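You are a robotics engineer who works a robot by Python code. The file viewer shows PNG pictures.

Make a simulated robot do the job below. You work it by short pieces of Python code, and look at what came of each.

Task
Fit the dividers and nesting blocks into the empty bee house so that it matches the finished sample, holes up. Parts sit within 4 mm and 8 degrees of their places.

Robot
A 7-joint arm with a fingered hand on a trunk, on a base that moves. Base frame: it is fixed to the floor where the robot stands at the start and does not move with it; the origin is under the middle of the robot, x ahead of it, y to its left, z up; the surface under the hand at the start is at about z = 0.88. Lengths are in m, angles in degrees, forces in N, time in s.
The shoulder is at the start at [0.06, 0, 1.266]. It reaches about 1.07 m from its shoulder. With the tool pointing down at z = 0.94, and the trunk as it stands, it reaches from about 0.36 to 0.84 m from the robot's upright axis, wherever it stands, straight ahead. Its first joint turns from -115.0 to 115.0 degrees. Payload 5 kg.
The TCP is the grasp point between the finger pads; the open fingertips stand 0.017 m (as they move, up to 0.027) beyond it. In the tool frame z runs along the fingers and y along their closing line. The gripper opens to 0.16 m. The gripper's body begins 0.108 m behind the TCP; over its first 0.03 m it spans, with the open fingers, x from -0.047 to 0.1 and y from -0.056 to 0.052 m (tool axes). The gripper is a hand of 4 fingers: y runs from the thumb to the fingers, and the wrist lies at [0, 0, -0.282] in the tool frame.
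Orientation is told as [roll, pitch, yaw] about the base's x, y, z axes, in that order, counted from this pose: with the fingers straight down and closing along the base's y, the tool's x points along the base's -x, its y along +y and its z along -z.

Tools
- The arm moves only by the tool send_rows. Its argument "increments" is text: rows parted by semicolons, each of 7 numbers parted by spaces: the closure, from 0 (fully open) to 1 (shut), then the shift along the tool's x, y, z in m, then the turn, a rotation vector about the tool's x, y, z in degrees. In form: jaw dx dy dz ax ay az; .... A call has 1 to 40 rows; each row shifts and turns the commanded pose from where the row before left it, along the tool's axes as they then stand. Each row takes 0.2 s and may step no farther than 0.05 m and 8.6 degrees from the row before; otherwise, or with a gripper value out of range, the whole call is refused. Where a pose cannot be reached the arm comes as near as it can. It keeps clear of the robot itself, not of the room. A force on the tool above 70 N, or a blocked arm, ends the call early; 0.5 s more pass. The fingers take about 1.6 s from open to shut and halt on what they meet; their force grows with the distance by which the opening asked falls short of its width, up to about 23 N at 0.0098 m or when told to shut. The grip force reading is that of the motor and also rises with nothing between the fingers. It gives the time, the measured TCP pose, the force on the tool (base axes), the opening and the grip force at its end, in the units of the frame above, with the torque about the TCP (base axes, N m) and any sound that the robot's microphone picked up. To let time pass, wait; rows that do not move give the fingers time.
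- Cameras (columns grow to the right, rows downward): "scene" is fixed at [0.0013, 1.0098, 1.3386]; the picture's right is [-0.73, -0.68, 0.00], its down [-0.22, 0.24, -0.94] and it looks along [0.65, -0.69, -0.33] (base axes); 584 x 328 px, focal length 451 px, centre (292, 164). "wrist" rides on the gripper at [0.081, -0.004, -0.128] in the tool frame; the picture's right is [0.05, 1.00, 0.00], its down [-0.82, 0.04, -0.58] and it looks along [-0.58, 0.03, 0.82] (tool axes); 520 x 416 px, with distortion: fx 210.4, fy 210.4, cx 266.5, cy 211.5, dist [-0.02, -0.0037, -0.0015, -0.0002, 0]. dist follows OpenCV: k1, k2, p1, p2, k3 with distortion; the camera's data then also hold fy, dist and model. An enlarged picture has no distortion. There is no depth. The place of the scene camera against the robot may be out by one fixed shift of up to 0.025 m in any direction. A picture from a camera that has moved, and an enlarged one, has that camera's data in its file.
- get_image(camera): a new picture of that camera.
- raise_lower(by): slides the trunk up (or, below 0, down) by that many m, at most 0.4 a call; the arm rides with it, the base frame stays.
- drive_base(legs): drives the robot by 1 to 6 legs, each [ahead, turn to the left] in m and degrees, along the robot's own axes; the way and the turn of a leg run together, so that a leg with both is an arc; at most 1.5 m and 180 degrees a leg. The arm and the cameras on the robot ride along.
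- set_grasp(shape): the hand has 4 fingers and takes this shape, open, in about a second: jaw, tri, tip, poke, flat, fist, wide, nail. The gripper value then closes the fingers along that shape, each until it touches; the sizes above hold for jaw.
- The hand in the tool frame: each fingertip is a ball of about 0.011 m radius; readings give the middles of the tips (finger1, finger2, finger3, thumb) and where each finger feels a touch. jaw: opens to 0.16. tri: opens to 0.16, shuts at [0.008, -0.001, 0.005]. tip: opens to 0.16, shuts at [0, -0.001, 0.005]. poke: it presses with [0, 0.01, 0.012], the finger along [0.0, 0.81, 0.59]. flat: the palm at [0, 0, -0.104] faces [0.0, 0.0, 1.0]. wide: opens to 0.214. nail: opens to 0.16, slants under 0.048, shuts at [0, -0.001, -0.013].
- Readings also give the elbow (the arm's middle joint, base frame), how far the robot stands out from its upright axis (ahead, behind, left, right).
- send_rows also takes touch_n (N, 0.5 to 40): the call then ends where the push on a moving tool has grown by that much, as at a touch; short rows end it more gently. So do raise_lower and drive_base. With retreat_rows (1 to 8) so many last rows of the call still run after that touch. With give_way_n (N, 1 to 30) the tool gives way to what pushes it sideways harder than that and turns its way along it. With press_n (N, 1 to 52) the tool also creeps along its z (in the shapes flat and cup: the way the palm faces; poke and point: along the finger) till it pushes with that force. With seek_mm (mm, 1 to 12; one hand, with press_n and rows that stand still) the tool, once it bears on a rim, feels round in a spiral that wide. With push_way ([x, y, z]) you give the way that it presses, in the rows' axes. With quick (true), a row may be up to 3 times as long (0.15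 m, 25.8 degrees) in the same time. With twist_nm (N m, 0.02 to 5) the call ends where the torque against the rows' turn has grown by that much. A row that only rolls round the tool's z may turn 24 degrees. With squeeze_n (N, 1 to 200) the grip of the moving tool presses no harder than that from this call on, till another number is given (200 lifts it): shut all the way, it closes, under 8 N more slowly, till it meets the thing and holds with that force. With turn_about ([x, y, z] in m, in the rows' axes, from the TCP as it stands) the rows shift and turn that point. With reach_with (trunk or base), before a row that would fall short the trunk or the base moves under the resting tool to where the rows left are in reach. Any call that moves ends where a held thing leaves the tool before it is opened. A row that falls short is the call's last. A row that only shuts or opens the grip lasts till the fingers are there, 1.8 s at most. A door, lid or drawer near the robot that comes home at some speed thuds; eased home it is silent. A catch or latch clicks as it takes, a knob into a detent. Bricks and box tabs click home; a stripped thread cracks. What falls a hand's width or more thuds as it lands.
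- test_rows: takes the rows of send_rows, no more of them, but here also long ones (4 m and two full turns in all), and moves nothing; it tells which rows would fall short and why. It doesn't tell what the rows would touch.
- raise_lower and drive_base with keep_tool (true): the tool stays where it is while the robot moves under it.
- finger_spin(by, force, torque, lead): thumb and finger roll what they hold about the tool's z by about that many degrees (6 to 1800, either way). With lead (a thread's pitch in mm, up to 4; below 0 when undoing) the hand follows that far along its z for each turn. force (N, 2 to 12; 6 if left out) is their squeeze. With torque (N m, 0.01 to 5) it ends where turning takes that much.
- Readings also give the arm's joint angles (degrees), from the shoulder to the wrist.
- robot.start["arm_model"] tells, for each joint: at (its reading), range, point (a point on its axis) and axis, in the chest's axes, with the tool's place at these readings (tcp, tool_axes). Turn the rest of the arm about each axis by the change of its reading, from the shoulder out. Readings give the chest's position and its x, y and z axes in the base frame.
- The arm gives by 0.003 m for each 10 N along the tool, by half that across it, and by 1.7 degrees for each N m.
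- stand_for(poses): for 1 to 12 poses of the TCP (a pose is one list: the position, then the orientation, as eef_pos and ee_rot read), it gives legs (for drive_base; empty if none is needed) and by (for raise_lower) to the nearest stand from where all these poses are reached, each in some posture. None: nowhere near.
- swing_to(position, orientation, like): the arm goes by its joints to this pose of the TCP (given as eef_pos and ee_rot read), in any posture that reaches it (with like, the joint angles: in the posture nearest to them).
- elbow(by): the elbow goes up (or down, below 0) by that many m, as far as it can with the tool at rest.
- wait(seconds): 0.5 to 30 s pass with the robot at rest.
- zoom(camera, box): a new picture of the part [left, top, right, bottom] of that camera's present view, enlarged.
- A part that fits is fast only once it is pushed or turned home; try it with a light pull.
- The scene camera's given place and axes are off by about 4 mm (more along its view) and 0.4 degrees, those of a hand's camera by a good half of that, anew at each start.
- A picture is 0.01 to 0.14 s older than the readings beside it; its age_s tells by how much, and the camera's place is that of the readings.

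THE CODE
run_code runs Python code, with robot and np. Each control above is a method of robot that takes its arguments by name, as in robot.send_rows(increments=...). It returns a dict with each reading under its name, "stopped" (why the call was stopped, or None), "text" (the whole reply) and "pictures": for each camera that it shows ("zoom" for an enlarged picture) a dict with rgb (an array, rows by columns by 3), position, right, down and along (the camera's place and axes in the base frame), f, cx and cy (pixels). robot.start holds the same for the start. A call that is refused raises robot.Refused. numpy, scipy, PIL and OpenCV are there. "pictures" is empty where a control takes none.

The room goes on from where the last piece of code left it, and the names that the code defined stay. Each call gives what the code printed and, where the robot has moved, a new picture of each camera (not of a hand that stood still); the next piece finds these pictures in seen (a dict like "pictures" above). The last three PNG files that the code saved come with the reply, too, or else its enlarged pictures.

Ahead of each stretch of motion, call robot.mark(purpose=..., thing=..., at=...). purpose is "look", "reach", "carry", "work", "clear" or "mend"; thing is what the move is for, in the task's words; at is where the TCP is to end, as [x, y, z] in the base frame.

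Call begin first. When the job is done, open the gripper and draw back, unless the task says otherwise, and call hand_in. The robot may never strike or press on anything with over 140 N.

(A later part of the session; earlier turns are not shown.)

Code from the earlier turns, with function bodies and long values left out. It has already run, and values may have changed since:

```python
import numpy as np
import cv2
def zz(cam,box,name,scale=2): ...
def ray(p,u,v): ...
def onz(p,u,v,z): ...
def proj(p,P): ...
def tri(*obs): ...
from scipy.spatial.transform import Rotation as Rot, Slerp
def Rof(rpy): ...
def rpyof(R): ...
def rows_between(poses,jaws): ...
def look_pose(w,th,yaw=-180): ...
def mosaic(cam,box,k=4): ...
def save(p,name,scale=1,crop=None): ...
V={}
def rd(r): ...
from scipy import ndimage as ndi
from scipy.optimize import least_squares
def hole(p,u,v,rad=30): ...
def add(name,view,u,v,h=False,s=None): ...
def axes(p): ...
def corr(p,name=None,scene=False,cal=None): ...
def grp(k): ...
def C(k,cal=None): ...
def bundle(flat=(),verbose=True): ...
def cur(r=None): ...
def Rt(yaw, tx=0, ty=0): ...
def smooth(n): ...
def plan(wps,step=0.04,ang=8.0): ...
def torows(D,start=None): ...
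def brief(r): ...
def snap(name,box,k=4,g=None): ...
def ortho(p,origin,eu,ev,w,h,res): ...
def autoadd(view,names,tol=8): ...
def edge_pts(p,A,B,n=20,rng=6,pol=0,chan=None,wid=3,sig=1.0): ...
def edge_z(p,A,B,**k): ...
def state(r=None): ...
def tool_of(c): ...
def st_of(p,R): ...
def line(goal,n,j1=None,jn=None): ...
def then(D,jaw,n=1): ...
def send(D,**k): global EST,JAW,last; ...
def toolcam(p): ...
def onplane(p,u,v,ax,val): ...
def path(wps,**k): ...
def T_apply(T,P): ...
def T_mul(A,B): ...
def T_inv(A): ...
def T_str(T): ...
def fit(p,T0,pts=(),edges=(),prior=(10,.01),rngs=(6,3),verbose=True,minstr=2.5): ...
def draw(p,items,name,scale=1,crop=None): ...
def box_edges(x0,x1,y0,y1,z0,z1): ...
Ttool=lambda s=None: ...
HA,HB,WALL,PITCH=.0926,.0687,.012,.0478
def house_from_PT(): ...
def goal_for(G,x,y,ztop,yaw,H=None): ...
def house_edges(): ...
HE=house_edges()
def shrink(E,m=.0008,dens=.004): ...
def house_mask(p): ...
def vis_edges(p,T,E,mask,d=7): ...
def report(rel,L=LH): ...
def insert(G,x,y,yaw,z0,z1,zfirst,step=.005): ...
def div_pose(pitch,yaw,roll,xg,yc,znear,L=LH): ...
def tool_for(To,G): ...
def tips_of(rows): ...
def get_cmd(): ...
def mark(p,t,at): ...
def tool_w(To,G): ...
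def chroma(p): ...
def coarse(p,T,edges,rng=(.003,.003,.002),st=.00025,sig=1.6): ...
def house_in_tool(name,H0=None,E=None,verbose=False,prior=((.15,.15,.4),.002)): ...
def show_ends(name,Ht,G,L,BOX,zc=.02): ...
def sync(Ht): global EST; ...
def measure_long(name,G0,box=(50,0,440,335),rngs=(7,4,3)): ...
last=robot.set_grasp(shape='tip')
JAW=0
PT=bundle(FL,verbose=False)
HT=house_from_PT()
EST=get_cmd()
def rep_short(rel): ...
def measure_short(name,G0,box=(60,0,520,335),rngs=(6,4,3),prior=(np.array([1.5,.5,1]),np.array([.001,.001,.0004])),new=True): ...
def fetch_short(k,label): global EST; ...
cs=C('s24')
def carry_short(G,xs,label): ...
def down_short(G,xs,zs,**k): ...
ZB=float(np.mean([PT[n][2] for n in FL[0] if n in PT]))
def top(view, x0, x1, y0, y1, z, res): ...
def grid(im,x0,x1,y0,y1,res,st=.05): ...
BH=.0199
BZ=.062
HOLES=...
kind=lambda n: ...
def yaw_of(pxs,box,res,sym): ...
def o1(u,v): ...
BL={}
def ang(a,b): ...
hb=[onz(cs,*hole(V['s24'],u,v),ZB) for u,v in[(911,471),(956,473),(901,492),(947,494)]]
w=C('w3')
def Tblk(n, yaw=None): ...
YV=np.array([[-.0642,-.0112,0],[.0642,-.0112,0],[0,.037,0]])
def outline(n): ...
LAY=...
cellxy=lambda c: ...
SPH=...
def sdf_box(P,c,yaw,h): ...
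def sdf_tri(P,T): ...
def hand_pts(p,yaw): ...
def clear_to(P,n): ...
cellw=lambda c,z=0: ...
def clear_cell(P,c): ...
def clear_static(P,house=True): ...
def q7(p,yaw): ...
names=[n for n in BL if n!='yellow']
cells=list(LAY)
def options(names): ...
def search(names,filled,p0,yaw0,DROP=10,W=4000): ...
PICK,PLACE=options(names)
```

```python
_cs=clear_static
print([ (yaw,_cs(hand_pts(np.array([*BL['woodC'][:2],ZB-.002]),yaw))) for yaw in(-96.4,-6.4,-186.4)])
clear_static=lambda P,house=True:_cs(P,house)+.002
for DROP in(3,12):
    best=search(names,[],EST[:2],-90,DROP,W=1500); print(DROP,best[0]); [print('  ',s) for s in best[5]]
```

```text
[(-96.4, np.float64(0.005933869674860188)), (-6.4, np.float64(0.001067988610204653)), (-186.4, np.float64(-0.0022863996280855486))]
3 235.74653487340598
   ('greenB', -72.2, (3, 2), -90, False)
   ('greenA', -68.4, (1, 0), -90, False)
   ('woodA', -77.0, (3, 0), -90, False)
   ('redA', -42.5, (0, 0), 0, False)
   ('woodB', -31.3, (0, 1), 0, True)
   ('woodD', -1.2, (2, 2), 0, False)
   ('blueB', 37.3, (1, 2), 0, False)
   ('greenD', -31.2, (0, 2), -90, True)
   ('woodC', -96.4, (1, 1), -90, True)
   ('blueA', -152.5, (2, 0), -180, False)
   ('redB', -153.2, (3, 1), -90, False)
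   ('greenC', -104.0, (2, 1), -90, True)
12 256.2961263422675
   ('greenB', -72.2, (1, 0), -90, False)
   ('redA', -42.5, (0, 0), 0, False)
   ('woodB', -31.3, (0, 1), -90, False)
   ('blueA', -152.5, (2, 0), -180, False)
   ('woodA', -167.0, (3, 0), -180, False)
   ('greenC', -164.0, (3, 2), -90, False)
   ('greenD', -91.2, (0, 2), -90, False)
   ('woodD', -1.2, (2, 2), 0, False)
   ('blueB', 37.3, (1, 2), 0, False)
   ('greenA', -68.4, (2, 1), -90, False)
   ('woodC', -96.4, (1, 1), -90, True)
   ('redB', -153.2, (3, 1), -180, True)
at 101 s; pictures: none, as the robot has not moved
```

```python
HR={'wood':.0034,'blue':.00465,'red':.0085,'gree':.004,'yell':.004}
def samples(k,cam_obj):
    P=[];Tn=[];pol=[]
    for c in HOLES[k]:
        m=32 if k=='red' else 12
        for a in np.arange(m)*2*np.pi/m:
            P.append(c+HR[k]*np.array([np.cos(a),np.sin(a),0])); Tn.append([-np.sin(a),np.cos(a),0]); pol.append(1)
    def seg(A,B,n):
        A,B=np.array(A,float),np.array(B,float)
        for s in np.linspace(.08,.92,n): P.append(A+s*(B-A)); Tn.append((B-A)/np.linalg.norm(B-A)); pol.append(0)
    if k!='gree':
        Vv=YV if k=='yell' else np.array([[BH,BH,0],[-BH,BH,0],[-BH,-BH,0],[BH,-BH,0]]); m=len(Vv); vis=[]
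        for i in range(m):
            A,B=Vv[i],Vv[(i+1)%m]; seg(A,B,20 if k=='yell' else 12)
            nr=np.array([B[1]-A[1],A[0]-B[0],0]); nr/=np.linalg.norm(nr); d=cam_obj-(A+B)/2; vis.append(nr@d/np.linalg.norm(d)>.12)
        for i in range(m):
            A,B=Vv[i],Vv[(i+1)%m]
            if vis[i]: seg(A+[0,0,.0602],B+[0,0,.0602],8)
            if (vis[i] or vis[i-1]) and k!='yell': seg(A+[0,0,.002],A+[0,0,.06],12)
    return np.array(P),np.array(Tn),np.array(pol)
def grads(p,sig):
    key=('g',sig)
    if key not in p:
        lg=np.log(p['rgb'].astype(np.float32)+25); b=cv2.GaussianBlur(lg,(0,0),sig)
        p[key]=(cv2.Sobel(b,cv2.CV_32F,1,0,ksize=1)/2,cv2.Sobel(b,cv2.CV_32F,0,1,ksize=1)/2)
    return p[key]
def strength(g,q,N,pol):
    H,W=g[0].shape[:2]; x=q[...,0];y=q[...,1]; ok=(x>1)&(y>1)&(x<W-2)&(y<H-2)
    sh=x.shape; xf=x.reshape(-1,sh[-1]).astype(np.float32);yf=y.reshape(-1,sh[-1]).astype(np.float32)
    gx=cv2.remap(g[0],xf,yf,cv2.INTER_LINEAR).reshape(*sh,3);gy=cv2.remap(g[1],xf,yf,cv2.INTER_LINEAR).reshape(*sh,3)
    d=gx*N[...,0,None]+gy*N[...,1,None]
    return np.where(pol==0,np.linalg.norm(d,axis=-1),d.sum(-1)/1.73)*ok
def normals(p,T,P,Tn):
    q=proj(p,T_apply(T,P)); t=proj(p,T_apply(T,P+Tn*1e-4))-q; t/=np.linalg.norm(t,axis=1)[:,None]
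    no=np.c_[Tn[:,1],-Tn[:,0],np.zeros(len(P))]; o=proj(p,T_apply(T,P+no*1e-4))-q
    N=np.c_[-t[:,1],t[:,0]]; N*=np.where((N*o).sum(1)<0,-1,1)[:,None]
    return q,N
def fit_block(p,k,T0,rng=(.004,.004,0.),yaws=(0,),prior=((1.,1.,3.),(.003,.003,.001)),name=None):
    p=dict(p); P,Tn,pol=samples(k,T_apply(T_inv(T0),p['position'])[0]); best=(-1,None)
    g=grads(p,2.5)
    for dy in yaws:
        T=(T0[0]@Rot.from_euler('z',dy,degrees=True).as_matrix(),T0[1]); q,N=normals(p,T,P,Tn)
        J=np.stack([(proj(p,T_apply(T,P)+T0[0][:,i]*1e-3)-q)/1e-3 for i in range(3)],-1)
        gs=np.stack(np.meshgrid(*[np.arange(-r,r+1e-9,.0004 if i<2 else .001) for i,r in enumerate(rng)],indexing='ij'),-1).reshape(-1,3)
        sc=np.minimum(strength(g,q[None]+np.einsum('nij,gj->gni',J,gs),N[None],pol[None]),.15).mean(1)
        if sc.max()>best[0]: best=(sc.max(),(T[0],T[1]+T0[0]@gs[np.argmax(sc)]))
    T1=best[1]; mk=lambda x:(T1[0]@Rot.from_rotvec(x[:3]).as_matrix(),T1[1]+T1[0]@x[3:]); x=np.zeros(6); g=grads(p,1.2)
    for rg in(7,4,3):
        q,N=normals(p,mk(x),P,Tn); s=np.arange(-rg,rg+.01,.25)
        st=strength(g,q[None]+s[:,None,None]*N[None],N[None],pol[None]); i=st.argmax(0); ok=(i>0)&(i<len(s)-1)&(st.max(0)>.025)
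        hit=q+s[i][:,None]*N
        res=lambda x:np.r_[x[:3]/np.radians(prior[0]),x[3:]/np.array(prior[1]),((proj(p,T_apply(mk(x),P[ok]))-hit[ok])*N[ok]).sum(1)]
        sol=least_squares(res,x,x_scale=.001,loss='cauchy'); x=sol.x
    T=mk(x); r=res(x)[6:]; inl=float((np.abs(r)<1.5).sum()/len(P))
    if name:
        q=proj(p,T_apply(T,P)); lo=np.maximum(q.min(0)-70,0).astype(int); hi=(q.max(0)+70).astype(int); im=p['rgb'].copy()
        for a,o in zip(q,ok): cv2.circle(im,(int(a[0]*16),int(a[1]*16)),20,(0,255,0) if o else (255,0,255),-1,cv2.LINE_AA,4)
        im=im[lo[1]:hi[1],lo[0]:hi[0]]; save(im,name,min(2.5,700/max(im.shape[:2])))
    return T,dict(score=round(float(best[0]),3),inl=round(inl,2),rms=round(float(np.median(np.abs(r))),2))
for n,vw in(('greenB','w0'),('redA','w0'),('woodC','w18'),('yellow','w1')):
    T,info=fit_block(C(vw),kind(n),Tblk(n),yaws=(-3,0,3),name='f_%s.png'%n); print(n,st_of(T[1],T[0]),info,np.round(BL[n],4))
```

```text
greenB [ 0.8095  0.0349  0.9549 47.3688  0.2428  0.2538] {'score': 0.148, 'inl': 1.0, 'rms': 0.25} [ 0.8093  0.0348 47.8163]
redA [ 0.7092  0.0419  0.955  47.3158  0.197  -0.5993] {'score': 0.107, 'inl': 0.97, 'rms': 0.23} [ 0.7091  0.042  47.4628]
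woodC [   0.5285    0.4888    0.9576 -276.446    -0.0921   -0.1804] {'score': 0.136, 'inl': 0.93, 'rms': 0.49} [ 0.5284  0.4859 83.6367]
yellow [ 0.6553  0.1375  0.9553 10.7669 -0.4852 -0.0661] {'score': 0.123, 'inl': 0.8, 'rms': 0.51} [ 0.6554  0.1365 10.5376]
at 101 s; pictures: f_redA.png, f_woodC.png, f_yellow.png
```

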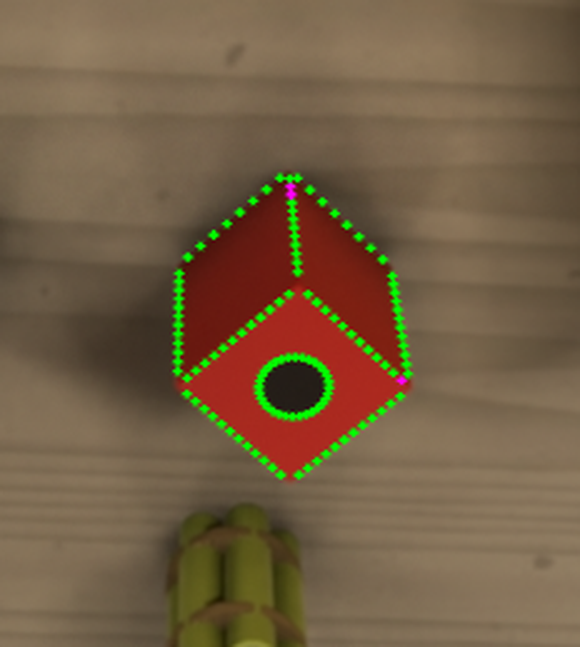

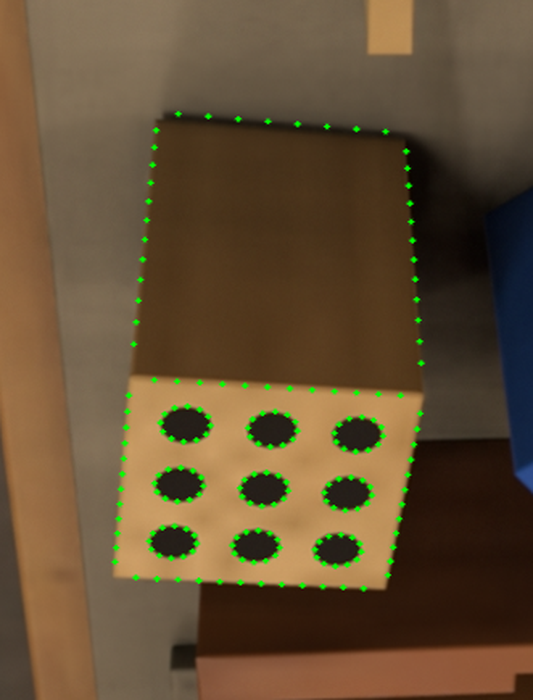

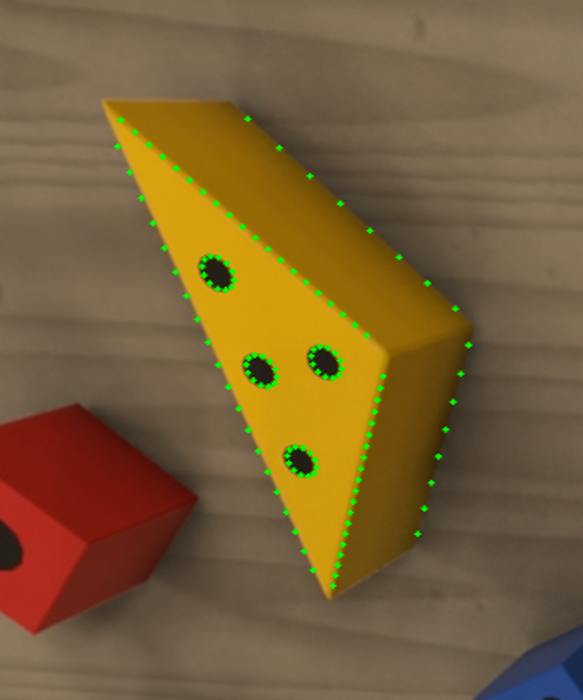

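```python
_samples=samples
def samples(k,cam_obj):
    P,Tn,pol=_samples(k,cam_obj); m=np.abs(P[:,2]-.0602)>1e-6; return P[m],Tn[m],pol[m]
def arc(goal,zA,zB,jaw=None,h=.022,step=.043,ang=8.0,endslow=.3):
    """straight up to zA, a flowing arc, straight down from zB to the goal"""
    a=EST.copy(); b=np.array(goal,float); A=a.copy();A[2]=max(a[2],zA); B=b.copy();B[2]=max(b[2],zB); zc=max(A[2],B[2])+h
    t=np.linspace(0,1,600)[:,None]; s=3*t**2-2*t**3
    M=A+s*(B-A); M[:,2:3]=(1-t)**3*A[2]+3*t*(1-t)**2*zc+3*t*t*(1-t)*zc+t**3*B[2]
    P=np.vstack([a+np.linspace(0,1,100)[:,None]*(A-a),M,B+np.linspace(0,1,100)[:,None]*(b-B)])
    dl=np.linalg.norm(np.diff(P[:,:3],axis=0),axis=1); L=np.r_[0,np.cumsum(dl)]; Lm=(L[1:]+L[:-1])/2
    v=np.minimum(step,np.sqrt((step*endslow*.6)**2+2*.011*np.minimum(Lm,L[-1]-Lm)))
    c=np.r_[0,np.cumsum(np.maximum(dl/v,np.linalg.norm(np.diff(P[:,3:],axis=0),axis=1)/ang)+1e-9)]
    n=int(np.ceil(c[-1])); u=np.linspace(0,c[-1],n+1); D=np.stack([np.interp(u,c,P[:,i]) for i in range(6)],1)
    j=np.full(n+1,JAW)
    if jaw is not None:
        i0=max(1,int(np.searchsorted(u,c[100]))); j[i0:]=np.interp(np.arange(i0,n+1),[i0-1,min(n,i0+3)],[JAW,jaw])
    return np.c_[D,j]
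def go(D,**k):
    t=robot.test_rows(increments=torows(D))['text']; assert t.startswith('every'),t
    return send(D,**k)
GB=(np.eye(3),np.array([0,-.001,-.002]))
OPEN=.61
def sync_cmd():
    global EST
    c=get_cmd(); c[3]+=360*np.round((EST[3]-c[3])/360); EST=c
def unwrap(s,ref): s=s.copy(); s[3]+=360*np.round((ref-s[3])/360); return s
NV=[40]
def look_block(n,yaw,box=(190,95,340,275),rng=(.006,.006,0)):
    NV[0]+=1; nm='w%d'%NV[0]; snap(nm,list(box),6); tc=toolcam(V[nm])
    T0=T_mul(T_inv(Ttool()),Tblk(n,yaw))
    T,info=fit_block(tc,kind(n),T0,rng=rng,yaws=(-3,0,3),prior=((.15,.15,3),(.003,.003,.0004)),name='blk.png')
    Tw=T_mul(Ttool(),T); s=unwrap(st_of(Tw[1],Tw[0]),yaw); print(n,'seen at',s,'map',np.round(BL[n],4),info)
    return s,info
def reach(n,yaw,label):
    sync_cmd(); gr=unwrap(tool_w(Tblk(n,yaw),GB),yaw); mark('reach',label,gr)
    D=arc(gr+[0,0,.03,0,0,0],.987,.987,OPEN); print(len(D)-1,'rows'); go(D)
    return look_block(n,yaw)
def check_map(skip=()):
    NV[0]+=1; nm='s%d'%NV[0]; V[nm]=mosaic('scene',[55,130,400,285],5); c=C(nm); out=[]
    for n in BL:
        if n in skip: continue
        k=kind(n); q=proj(c,T_apply(Tblk(n),HOLES[k])); im=c['rgb']
        if q[:,0].max()>im.shape[1]-3: out.append((n,'out')); continue
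        d=ndi.map_coordinates(im.max(2).astype(float),[q[:,1],q[:,0]],order=1); out.append((n,int(np.median(d))))
    print('hole darkness',out); _=draw(c,[(Tblk(n),outline(n),(0,255,0)) for n in BL if n not in skip],'map.png',.7); return nm
check_map()
s,info=reach('greenB',-72.3,'bamboo bundle')
```

```text
hole darkness [('woodA', 'out'), ('woodB', 'out'), ('redA', 36), ('blueA', 29), ('greenA', 32), ('greenB', 45), ('greenC', 35), ('woodC', 41), ('woodD', 38), ('blueB', 41), ('redB', 35), ('greenD', 39), ('yellow', 39)]
13 rows
t 104.6 stop None pos [0.8102, 0.0343, 0.9819] rot [0.1, 0.1, -72.3] F [0.2, -0.2, 0.7] T [0.01, -0.02, -0.01] w 0.061 gf 0.1 q [30.8, 57.2, 2.5, 65.4, -20.8, 67.4, -63.1]
   joints allow a turn about the tool's z of [290.0, -120.0]
  read-EST (mm,deg) [-0.05 -0.85 -0.98 -0.    0.13 -0.06]
greenB seen at [  0.8092   0.0375   0.9597 -72.6541  -0.0177  -0.0156] map [ 0.8093  0.0348 47.8163] {'score': 0.103, 'inl': 0.36, 'rms': 0.82}
at 105 s; pictures: scene, wrist, map.png, blk.png
```

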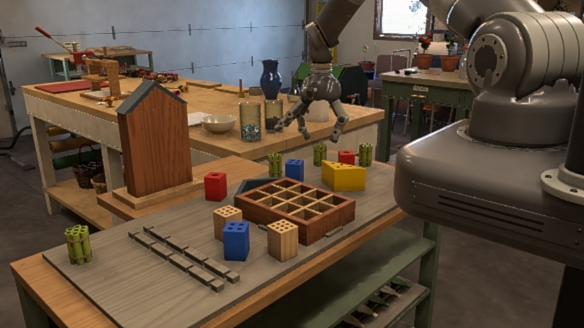

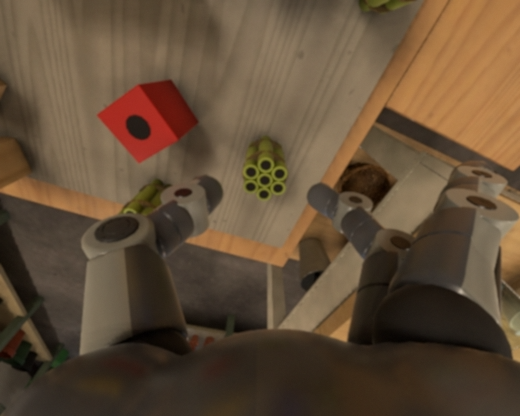

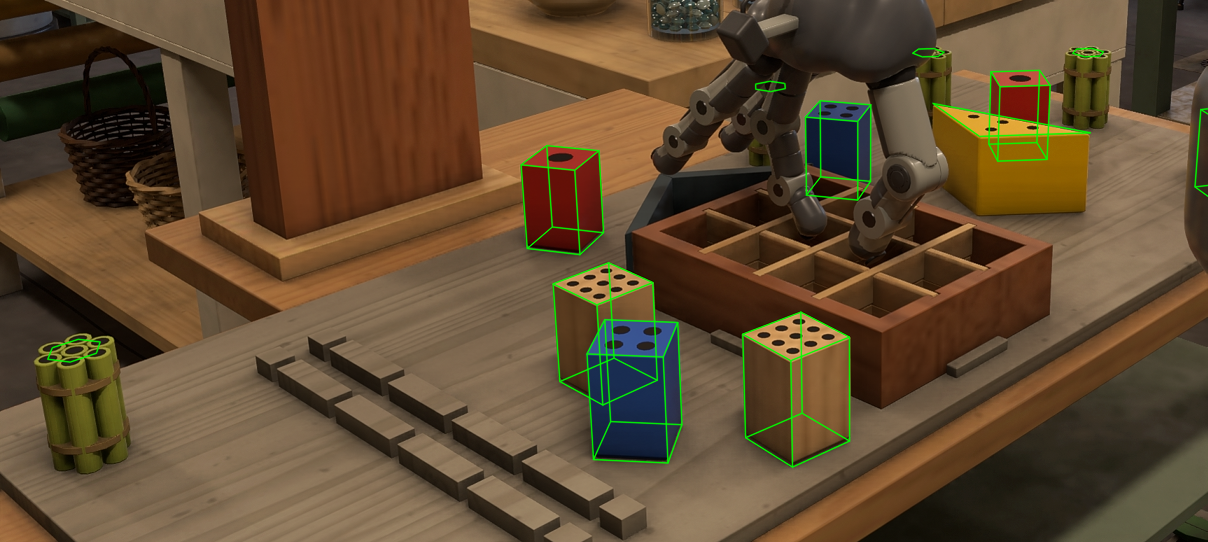

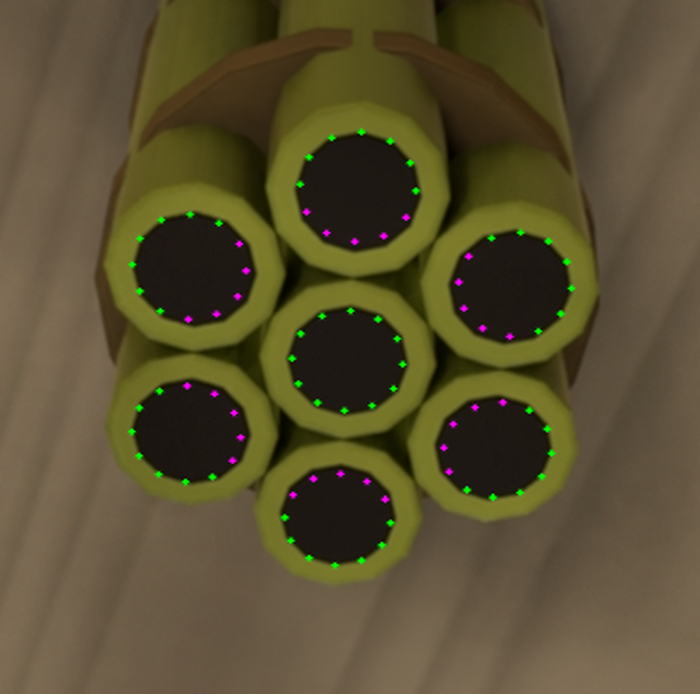

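```python
def fit_block(p,k,T0,rng=(.004,.004,0.),yaws=(0,),prior=((1.,1.,3.),(.003,.003,.001)),name=None):
    p=dict(p); P0,Tn,pol=samples(k,T_apply(T_inv(T0),p['position'])[0]); best=(-1,None); P=P0
    rad=np.c_[Tn[:,1],-Tn[:,0],np.zeros(len(P))]*(pol==1)[:,None]
    g=grads(p,2.5)
    for dy in yaws:
        T=(T0[0]@Rot.from_euler('z',dy,degrees=True).as_matrix(),T0[1]); q,N=normals(p,T,P,Tn)
        J=np.stack([(proj(p,T_apply(T,P)+T0[0][:,i]*1e-3)-q)/1e-3 for i in range(3)],-1)
        gs=np.stack(np.meshgrid(*[np.arange(-r,r+1e-9,.0003 if i<2 else .001) for i,r in enumerate(rng)],indexing='ij'),-1).reshape(-1,3)
        sc=np.minimum(strength(g,q[None]+np.einsum('nij,gj->gni',J,gs),N[None],pol[None]),.15).mean(1)
        if sc.max()>best[0]: best=(sc.max(),(T[0],T[1]+T0[0]@gs[np.argmax(sc)]))
    T1=best[1]; mk=lambda x:(T1[0]@Rot.from_rotvec(x[:3]).as_matrix(),T1[1]+T1[0]@x[3:6]); x=np.zeros(7); g=grads(p,1.2)
    for rg in(8,5,3):
        q,N=normals(p,mk(x),P0+x[6]*rad,Tn); s=np.arange(-rg,rg+.01,.25)
        st=strength(g,q[None]+s[:,None,None]*N[None],N[None],pol[None]); i=st.argmax(0); ok=(i>0)&(i<len(s)-1)&(st.max(0)>.025)
        hit=q+s[i][:,None]*N
        res=lambda x:np.r_[x[:3]/np.radians(prior[0]),x[3:6]/np.array(prior[1]),x[6]/.0005,((proj(p,T_apply(mk(x),(P0+x[6]*rad)[ok]))-hit[ok])*N[ok]).sum(1)/2]
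        x=least_squares(res,x,x_scale=.001,loss='soft_l1',f_scale=.7).x
    T=mk(x); r=res(x)[7:]*2; inl=float((np.abs(r)<1.5).sum()/len(P)); P=P0+x[6]*rad
    if name:
        q=proj(p,T_apply(T,P)); lo=np.maximum(q.min(0)-70,0).astype(int); hi=(q.max(0)+70).astype(int); im=p['rgb'].copy()
        for a,o in zip(q,ok): cv2.circle(im,(int(a[0]*16),int(a[1]*16)),20,(0,255,0) if o else (255,0,255),-1,cv2.LINE_AA,4)
        im=im[lo[1]:hi[1],lo[0]:hi[0]]; save(im,name,min(2.5,520/max(im.shape[:2])))
    return T,dict(score=round(float(best[0]),3),inl=round(inl,2),rms=round(float(np.median(np.abs(r))),2),hr=round((HR[k]+x[6])*1e3,2))
HR['gree']=.0043
nm='w%d'%NV[0]; tc=toolcam(V[nm]); T0=T_mul(T_inv(Ttool()),Tblk('greenB',-72.3))
for pz in(.0001,.003):
    T,info=fit_block(tc,'gree',T0,yaws=(-3,0,3),prior=((.15,.15,3),(.003,.003,pz)),name='blk.png'); Tw=T_mul(Ttool(),T); print(st_of(Tw[1],Tw[0]),info)
for n,vw in(('redB','w1h'),('blueA','w1'),('woodC','w18'),('woodD','w4'),('yellow','w1')):
    T,info=fit_block(C(vw),kind(n),Tblk(n),yaws=(-3,0,3),prior=((.15,.15,3),(.003,.003,.003))); print(n,st_of(T[1],T[0]),info,np.round(BL[n],4))
```

```text
[  0.8101   0.0352   0.9549 -72.7829  -0.0021  -0.0101] {'score': 0.15, 'inl': 1.0, 'rms': 0.22, 'hr': np.float64(4.47)}
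[  0.8101   0.0352   0.9548 -72.7874  -0.0038  -0.0099] {'score': 0.15, 'inl': 1.0, 'rms': 0.22, 'hr': np.float64(4.47)}
redB [ 0.8334  0.4001  0.9596 26.2094 -0.0076 -0.0081] {'score': 0.093, 'inl': 0.97, 'rms': 0.25, 'hr': np.float64(8.49)} [ 0.8365  0.4003 26.7603]
blueA [ 0.7603  0.1994  0.9583 27.1347 -0.0116  0.0048] {'score': 0.114, 'inl': 0.97, 'rms': 0.25, 'hr': np.float64(4.5)} [ 0.762   0.1979 27.4744]
woodC [   0.5285    0.4891    0.9578 -276.5251   -0.0804   -0.0475] {'score': 0.136, 'inl': 0.93, 'rms': 0.48, 'hr': np.float64(3.32)} [ 0.5284  0.4859 83.6367]
woodD [   0.6541    0.5148    0.9568 -271.4323   -0.0422   -0.0345] {'score': 0.125, 'inl': 0.86, 'rms': 0.56, 'hr': np.float64(3.37)} [ 0.6548  0.5122 88.8136]
yellow [ 0.6552  0.1375  0.9553 10.7374  0.0198  0.005 ] {'score': 0.125, 'inl': 0.81, 'rms': 0.77, 'hr': np.float64(3.96)} [ 0.6554  0.1365 10.5376]
at 105 s; pictures: blk.png
```

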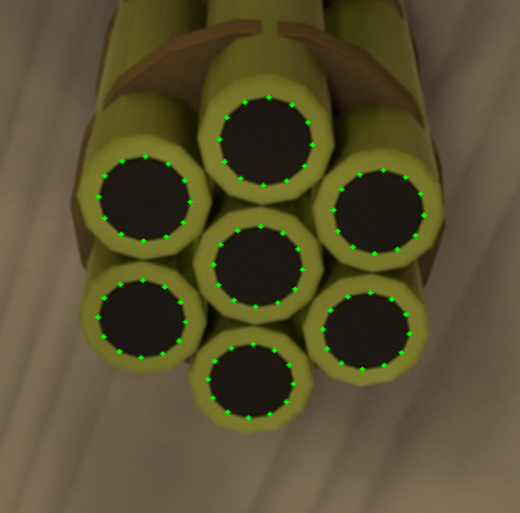

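```python
BH=.02012; HR.update(gree=.00447,blue=.00455,red=.0086,wood=.00338)
HOLES['wood']*=.01206/.01195; HOLES['blue']*=.00857/.0085
def grip(n,s,sq=12):
    To=(Rof([0,0,s[3]]),np.r_[s[:2],ZB]); gr=unwrap(tool_w(To,GB),s[3])
    D=line(gr,4); D=then(D,1.0,2); send(D,squeeze_n=sq); print(last['fingertips'])
    return in_hand(n,GB)
def in_hand(n,G0,rng=(.003,.004,0),prior=((3,3,3),(.003,.003,.0005)),new=True):
    if new: NV[0]+=1; snap('w%d'%NV[0],[200,110,335,285],6)
    G,info=fit_block(toolcam(V['w%d'%NV[0]]),kind(n),G0,rng=rng,yaws=(-2,0,2),prior=prior,name='held.png'); print('G',T_str(G),info); return G,info
s=unwrap(st_of(Tw[1],Tw[0]),-72) if False else np.array([.8101,.0352,ZB,-72.78,0,0])
G,info=grip('greenB',s)
V['sx']=mosaic('scene',[270,110,370,185],6); save(V['sx'],'sx.png',1.6)
```

```text
t 107.6 stop None pos [0.8109, 0.034, 0.9531] rot [0.1, 0.0, -72.8] F [-0.2, 0.2, 0.5] T [0.0, -0.01, -0.01] w 0.0354 gf 12.1 q [30.7, 59.8, 2.4, 65.1, -20.0, 64.5, -61.5]
   mean force [0.18, -0.2, 0.36]
   touch [None, [-0.001, 0.021, 0.006], None, [-0.0008, -0.0191, 0.0042]]
   joints allow a turn about the tool's z of [280.0, -120.0]
  read-EST (mm,deg) [-0.16 -1.5   0.22 -0.02  0.03 -0.1 ]
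[[0.0297, 0.1077, -0.0019], [0.0001, 0.0289, 0.0057], [-0.0301, 0.1078, -0.0034], [-0.0003, -0.0304, 0.0034]]
G pos mm [-0.62  1.34 -2.65] rot deg [ 1.18 -0.06 -0.01] {'score': 0.149, 'inl': 1.0, 'rms': 0.25, 'hr': np.float64(4.5)}
at 108 s; pictures: scene, wrist, held.png, sx.png
```

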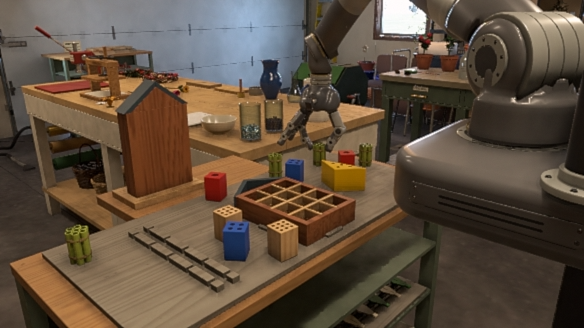

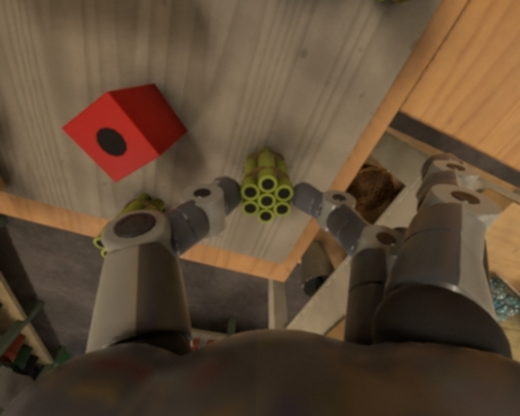

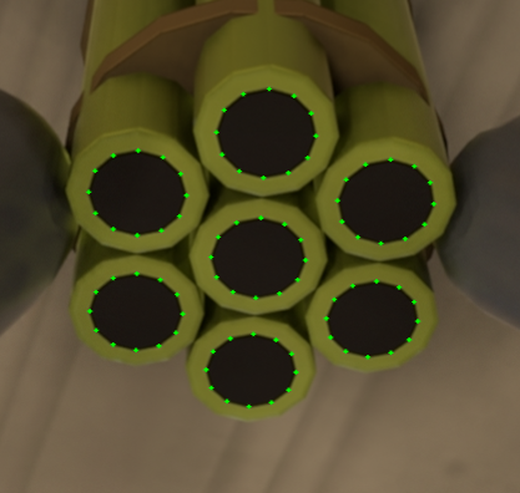

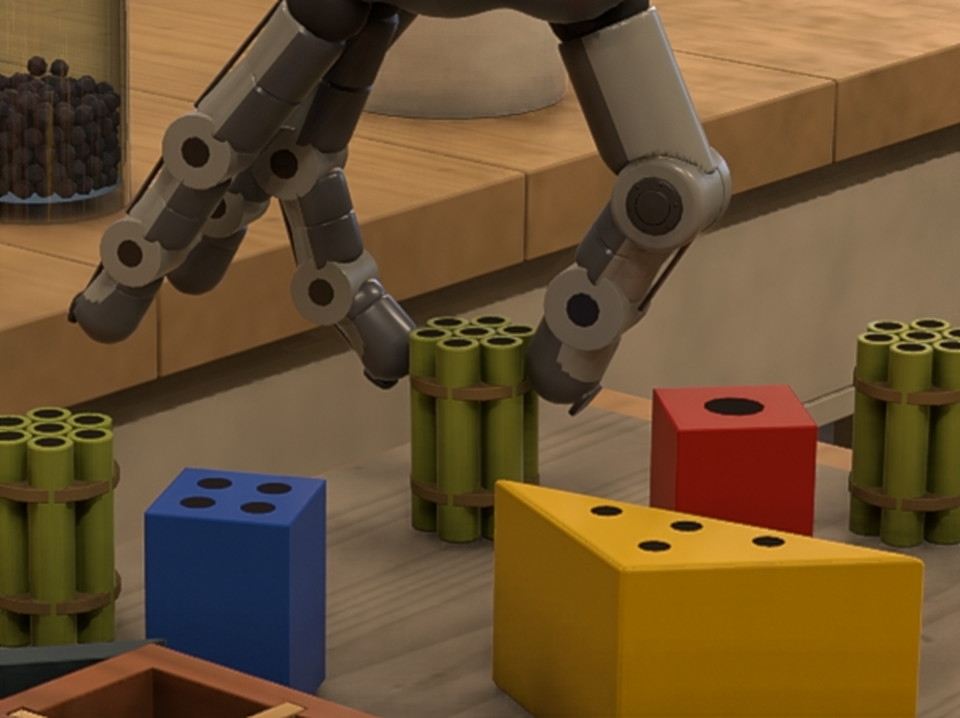

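```python
GB=(np.eye(3),np.array([0,.0005,-.002]))
FILLED={}
def cell_goal(G,c,z,yaw):
    xy=cellxy(c) if c!='gable' else GABLE
    return unwrap(goal_for(G,*xy,z,yaw),yaw)
def occl_mask(tc,Ht,G,n):
    m=np.zeros(tc['rgb'].shape[:2],np.uint8)
    def hull(T,k):
        Vv=YV[:,:2]*1.05 if k=='yell' else np.array([[1,1],[1,-1],[-1,1],[-1,-1]])*.0215
        P=T_apply(T,[[*v,z] for v in Vv for z in(-.001,.062 if T is G else .022)])
        if ((P-tc['position'])@tc['along']).min()<.02: return
        cv2.fillConvexPoly(m,cv2.convexHull(np.round(proj(tc,P)).astype(np.int32)),1)
    if G is not None: hull(G,kind(n))
    for c,b in FILLED.items():
        hull(T_mul(Ht,(Rof([0,0,-90]),np.array([*(cellxy(c) if c!='gable' else GABLE),.022]))),kind(b))
    return m>0
def house_vis(name,G=None,n=None,E=None):
    tc=toolcam(V[name]); H0=T_mul(T_inv(Ttool()),HT); oc=occl_mask(tc,H0,G,n); m=house_mask(tc)&~ndi.binary_dilation(oc,iterations=8)
    ve=vis_edges(tc,H0,E or HE,m,d=12); H1,b,s=coarse(tc,H0,ve)
    ve=vis_edges(tc,H1,E or HE,m,d=6)
    H2=fit(tc,H1,(),ve,prior=(np.array([.2,.2,.4]),.002),rngs=(4,3,3),verbose=False,minstr=1.5)
    print(' house: coarse',(b*1e3).round(2),round(s,3),'pts',sum(e[2]['n'] for e in ve),'fine',T_str(T_mul(T_inv(H1),H2)))
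    return H2
def cell_edges(c):
    x,y=cellxy(c); h=.0209; return box_edges(x-h,x+h,y-h,y+h,0,0)
def over_cell(n,c,G,yaw):
    NV[0]+=1; nm='w%d'%NV[0]; snap(nm,[20,10,500,335],6); tc=toolcam(V[nm])
    G,info=fit_block(tc,kind(n),G,rng=(.002,.002,0),yaws=(-1.5,0,1.5),prior=((3,3,3),(.003,.003,.0005)),name='held.png'); print('G',T_str(G),info)
    Ht=house_vis(nm,G,n); rel=T_mul(T_inv(Ht),G); xy=np.r_[cellxy(c) if c!='gable' else GABLE,0]
    print(' top',((rel[1]-xy)*1e3).round(2),'bottom',((T_apply(rel,[0,0,BZ])[0]-xy)*1e3).round(2),'ypr',(unwrap(st_of(rel[1],rel[0]),yaw)[3:]-[yaw,0,0]).round(2))
    print(' tool-cmd',((unwrap(st_of(*T_mul(HT,T_inv(Ht))[::-1]),EST[3])-EST)*[1e3,1e3,1e3,1,1,1]).round(2))
    _=draw(tc,[(Ht,HE+(cell_edges(c) if c!='gable' else GE),(0,255,0)),(G,outline(n),(0,200,255))],'over.png',.45)
    return Ht,G,rel,info
def carry(n,c,G,yaw,label,zA=1.025,zB=1.028):
    sync_cmd(); g=cell_goal(G,c,.0675,yaw); mark('carry',label,cell_goal(G,c,.022,yaw))
    D=arc(g,zA,zB); print(len(D)-1,'rows'); go(D)
    return over_cell(n,c,G,yaw)
Ht,G,rel,info=carry('greenB',(1,0),G,-90,'bamboo bundle')
```

```text
13 rows
t 110.7 stop None pos [0.5948, 0.3034, 1.0067] rot [1.0, 0.0, -90.0] F [-0.1, -0.1, 0.1] T [0.0, -0.01, 0.03] w 0.0354 gf 12.3 q [11.2, 21.3, 1.3, 129.9, -8.8, 32.1, -16.3]
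   touch [None, [-0.0009, 0.0204, 0.0063], None, [-0.0006, -0.0194, 0.004]]
   joints allow a turn about the tool's z of [290.0, -200.0]
  read-EST (mm,deg) [-1.06  0.24  1.21 -0.12 -0.07  0.18]
G pos mm [-0.59  1.44 -2.89] rot deg [ 1.2  -0.12  0.06] {'score': 0.15, 'inl': 1.0, 'rms': 0.21, 'hr': np.float64(4.5)}
 house: coarse [ 1.5  -0.25  0.5 ] 0.104 pts 210 fine pos mm [-0.21 -0.24 -0.17] rot deg [ 0.06 -0.17  0.17]
 top [-1.14  0.67 67.53] bottom [-1.34  0.55  5.53] ypr [-0.24 -0.11  0.18]
 tool-cmd [-1.24  0.64 -0.2  -0.17 -0.07  0.17]
at 111 s; pictures: scene, wrist, held.png, over.png
```

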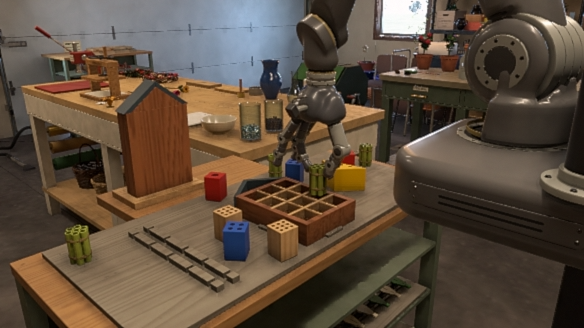

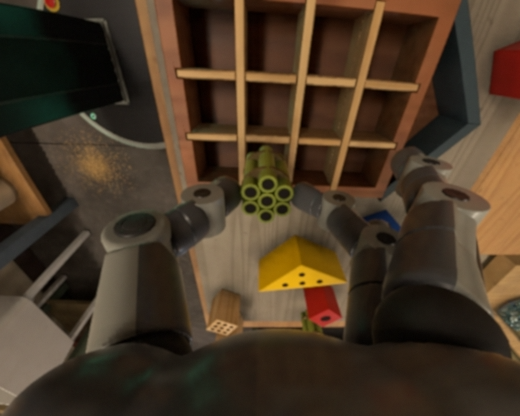

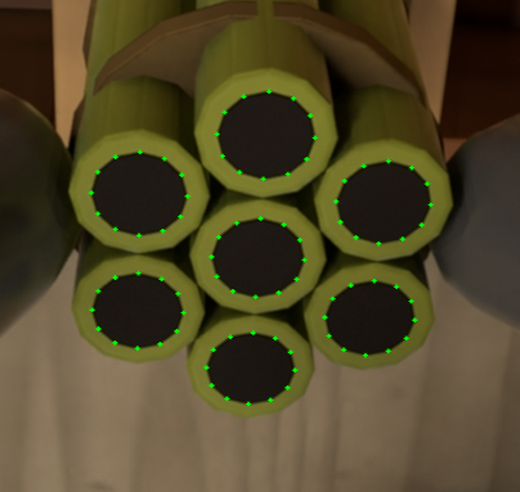

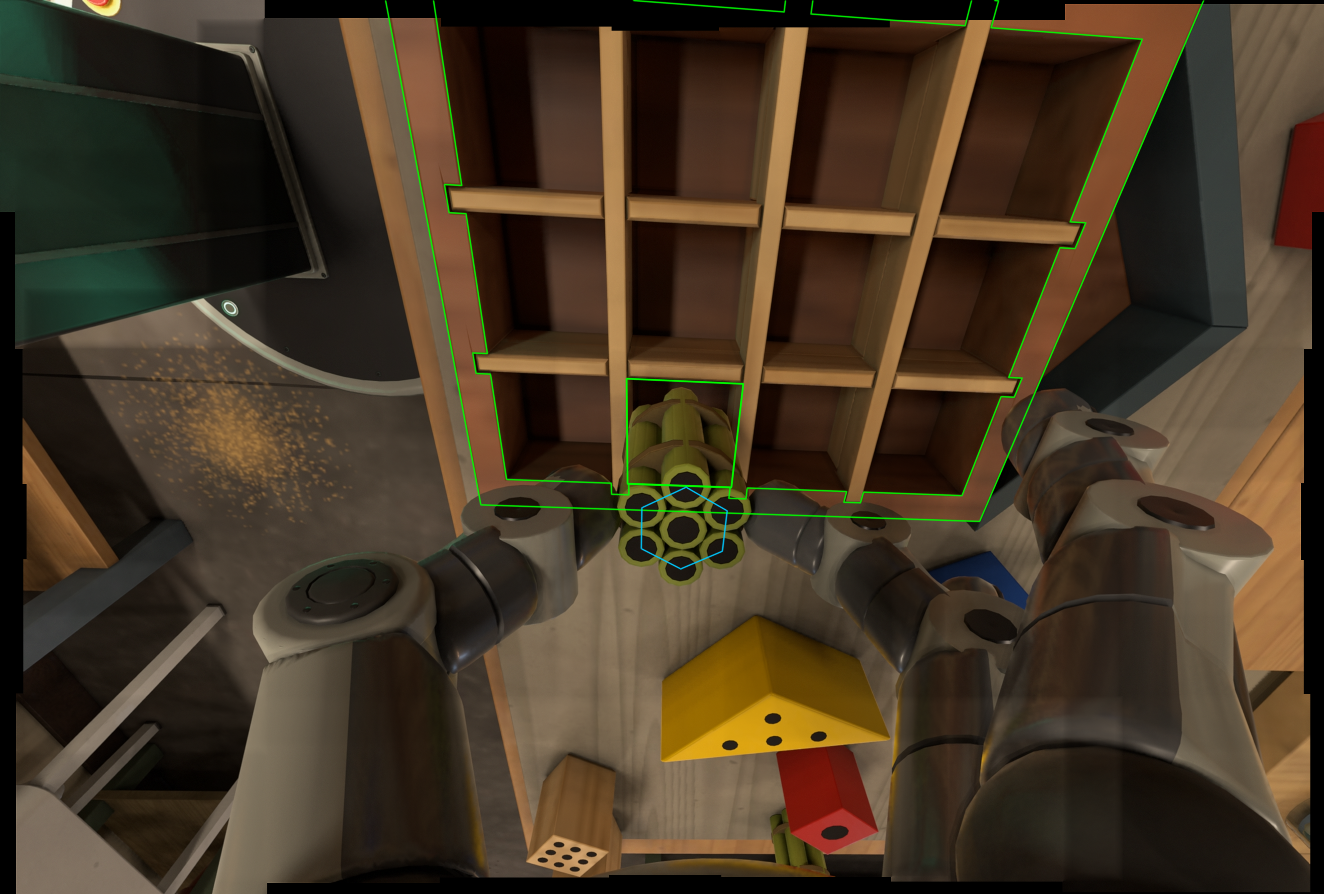

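```python
def seat(n,c,G,Ht,yaw,zend=.0205,off=(0,0)):
    global EST
    EST=unwrap(st_of(*T_mul(HT,T_inv(Ht))[::-1]),EST[3])
    zs=np.r_[.066,.064,np.linspace(.064,zend,int(np.ceil((.064-zend)/.005))+1)[1:]]
    D=np.array([np.r_[EST,1]]+[np.r_[cell_goal(G,c,z,yaw)+[*off,0,0,0,0],1] for z in zs]); send(D,touch_n=3)
    EST=unwrap(EST,yaw); rel=T_mul(T_inv(HT),T_mul(Ttool(),G)); print(' block top over the rim, mm',round(rel[1][2]*1e3,1)); return rel[1][2]
def release(n,c,label,jaw=.66):
    mark('clear',label,EST+[0,0,.03,0,0,0]); send(then(np.array([np.r_[EST,JAW]]),jaw,1)); FILLED[c]=n; BL.pop(n,None)
z=seat('greenB',(1,0),G,Ht,-90)
G2,info=in_hand('greenB',G)
V['sx']=mosaic('scene',[255,145,365,235],6); save(V['sx'],'sx.png',1.6)
```

```text
t 113.3 stop None pos [0.5974, 0.3019, 0.96] rot [1.4, 0.4, -89.6] F [-0.1, 0.5, 0.0] T [0.0, 0.01, 0.01] w 0.0357 gf 12.1 q [11.7, 27.9, 1.6, 129.8, -6.5, 24.3, -15.3]
   touch [None, [-0.0007, 0.0209, 0.0052], None, [-0.0007, -0.0185, 0.0038]]
   joints allow a turn about the tool's z of [270.0, -200.0]
  read-EST (mm,deg) [ 1.64 -1.24  1.75  0.2   0.29 -0.2 ]
 block top over the rim, mm 20.5
G pos mm [-0.49  1.47 -3.08] rot deg [ 1.33 -0.35  0.1 ] {'score': 0.15, 'inl': 1.0, 'rms': 0.23, 'hr': np.float64(4.5)}
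at 113 s; pictures: scene, wrist, held.png, sx.png
```

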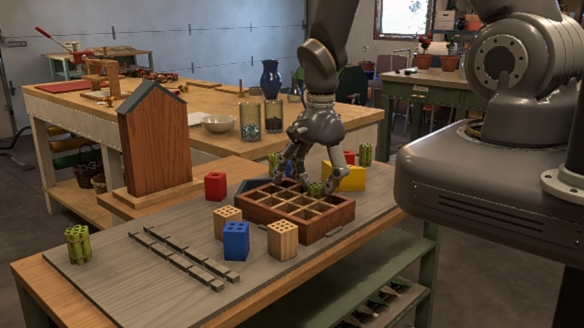

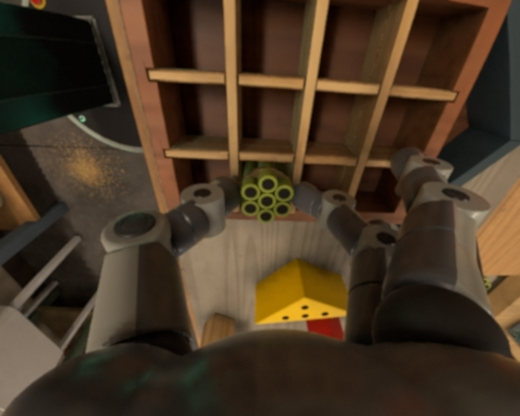

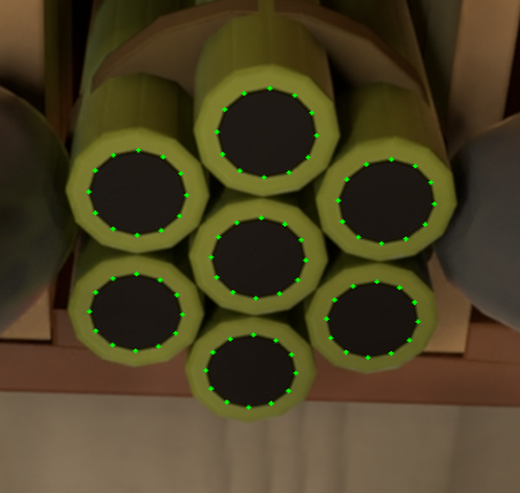

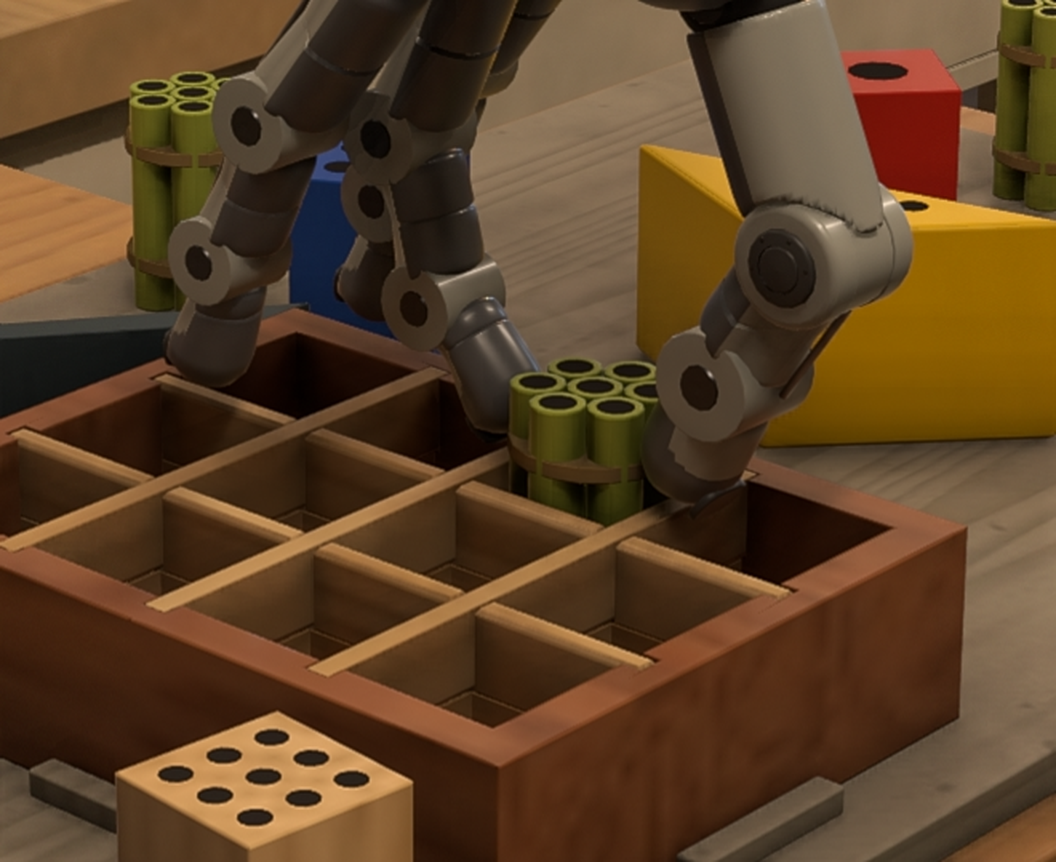

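```python
release('greenB',(1,0),'bamboo bundle')
def pick(n,yaw,label):
    s,info=reach(n,yaw,label)
    assert info['inl']>.7 and np.hypot(*(s[:2]-BL[n][:2]))<.005, 'look again'
    G,info=grip(n,s); assert info['inl']>.7 and .03<last['gripper_width']<.043
    return G
G=pick('redA',-42.6,'red nesting block')
```

```text
t 114.7 stop None pos [0.5973, 0.3018, 0.9598] rot [1.4, 0.4, -89.6] F [0.5, -1.1, -0.5] T [0.0, -0.01, 0.03] w 0.0536 gf 0.0 q [11.8, 27.9, 1.6, 129.8, -6.5, 24.2, -15.3]
   mean force [0.21, 0.09, 0.35]
   joints allow a turn about the tool's z of [270.0, -200.0]
  read-EST (mm,deg) [ 1.54 -1.34  1.55  0.2   0.29 -0.2 ]
11 rows
t 117.4 stop None pos [0.7091, 0.0419, 0.9828] rot [0.1, 0.0, -42.4] F [-0.5, 0.5, 0.3] T [0.01, -0.01, -0.03] w 0.0621 gf 0.1 q [40.7, 45.3, 10.4, 90.0, -24.2, 53.2, -86.6]
   joints allow a turn about the tool's z of [350.0, -100.0]
  read-EST (mm,deg) [ 0.3   0.29 -0.08  0.2   0.07 -0.07]
redA seen at [  0.7095   0.0408   0.9547 -42.6557   0.0407   0.1569] map [ 0.7091  0.042  47.4628] {'score': 0.113, 'inl': 0.99, 'rms': 0.29, 'hr': np.float64(8.75)}
t 120.2 stop None pos [0.7089, 0.0405, 0.9537] rot [0.1, -0.1, -42.5] F [-0.1, 0.0, 0.5] T [-0.01, 0.01, -0.02] w 0.037 gf 11.9 q [40.4, 48.3, 9.9, 89.5, -24.0, 50.1, -85.2]
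   mean force [-0.08, -0.07, 0.07]
   touch [None, [-0.0001, 0.0197, 0.0057], None, [0.0005, -0.0207, 0.0041]]
   joints allow a turn about the tool's z of [340.0, -100.0]
  read-EST (mm,deg) [-0.21  0.1   0.82  0.16  0.01 -0.14]
[[0.03, 0.1151, -0.0073], [0.0006, 0.0283, 0.0052], [-0.0306, 0.1162, -0.0069], [0.0, -0.0308, 0.0037]]
G pos mm [ 1.   -0.12 -1.94] rot deg [ 0.13  0.07 -0.03] {'score': 0.108, 'inl': 0.95, 'rms': 0.27, 'hr': np.float64(8.76)}
at 120 s; pictures: scene, wrist, blk.png, held.png
```

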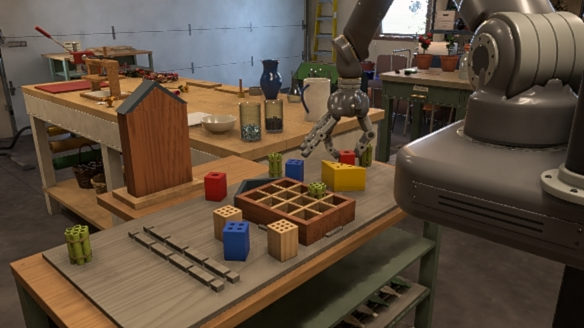

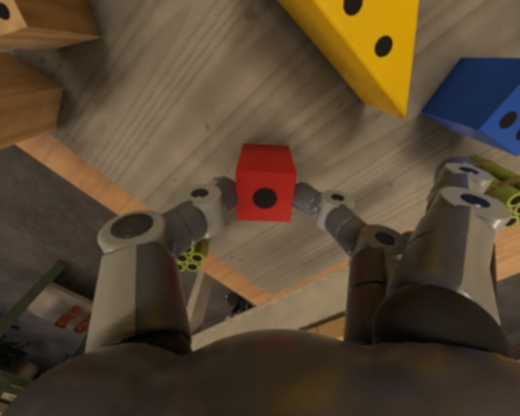

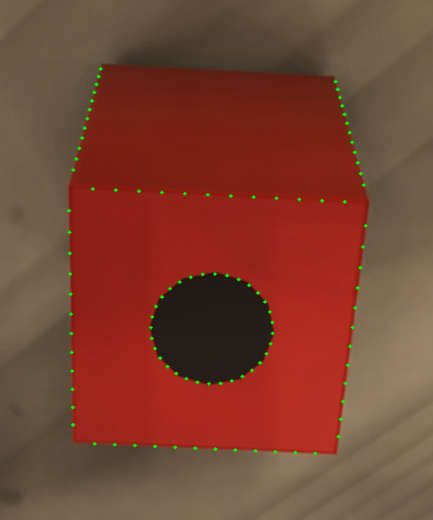

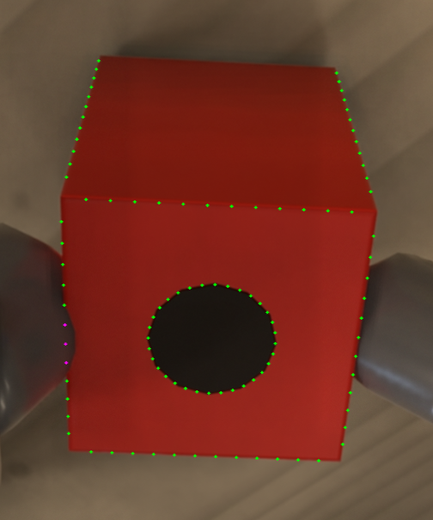

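```python
HR['red']=.00875
Ht,G,rel,info=carry('redA',(0,0),G,0,'red nesting block',zA=1.028,zB=1.034)
```

```text
13 rows
t 123.3 stop None pos [0.5502, 0.3037, 1.0062] rot [0.1, -0.1, 0.3] F [-0.6, 0.2, -0.2] T [0.03, 0.03, 0.02] w 0.0369 gf 11.7 q [33.3, 18.9, 23.8, 136.5, -24.2, 31.2, -93.0]
   touch [None, [0.0002, 0.0193, 0.0055], None, [-0.0003, -0.0211, 0.0041]]
   joints allow a turn about the tool's z of [360.0, -110.0]
  read-EST (mm,deg) [-0.14  1.14 -0.03  0.2  -0.03 -0.03]
G pos mm [ 0.95  0.02 -2.23] rot deg [0.29 0.26 0.05] {'score': 0.101, 'inl': 0.91, 'rms': 0.48, 'hr': np.float64(8.76)}
 house: coarse [ 0.   -1.25 -0.5 ] 0.098 pts 278 fine pos mm [-0.08 -0.09 -0.13] rot deg [-0.02 -0.02 -0.19]
 top [ 0.3   1.22 68.43] bottom [0.08 1.06 6.43] ypr [ 0.12 -0.15  0.2 ]
 tool-cmd [0.25 1.08 0.64 0.19 0.02 0.02]
at 123 s; pictures: scene, wrist, held.png, over.png
```

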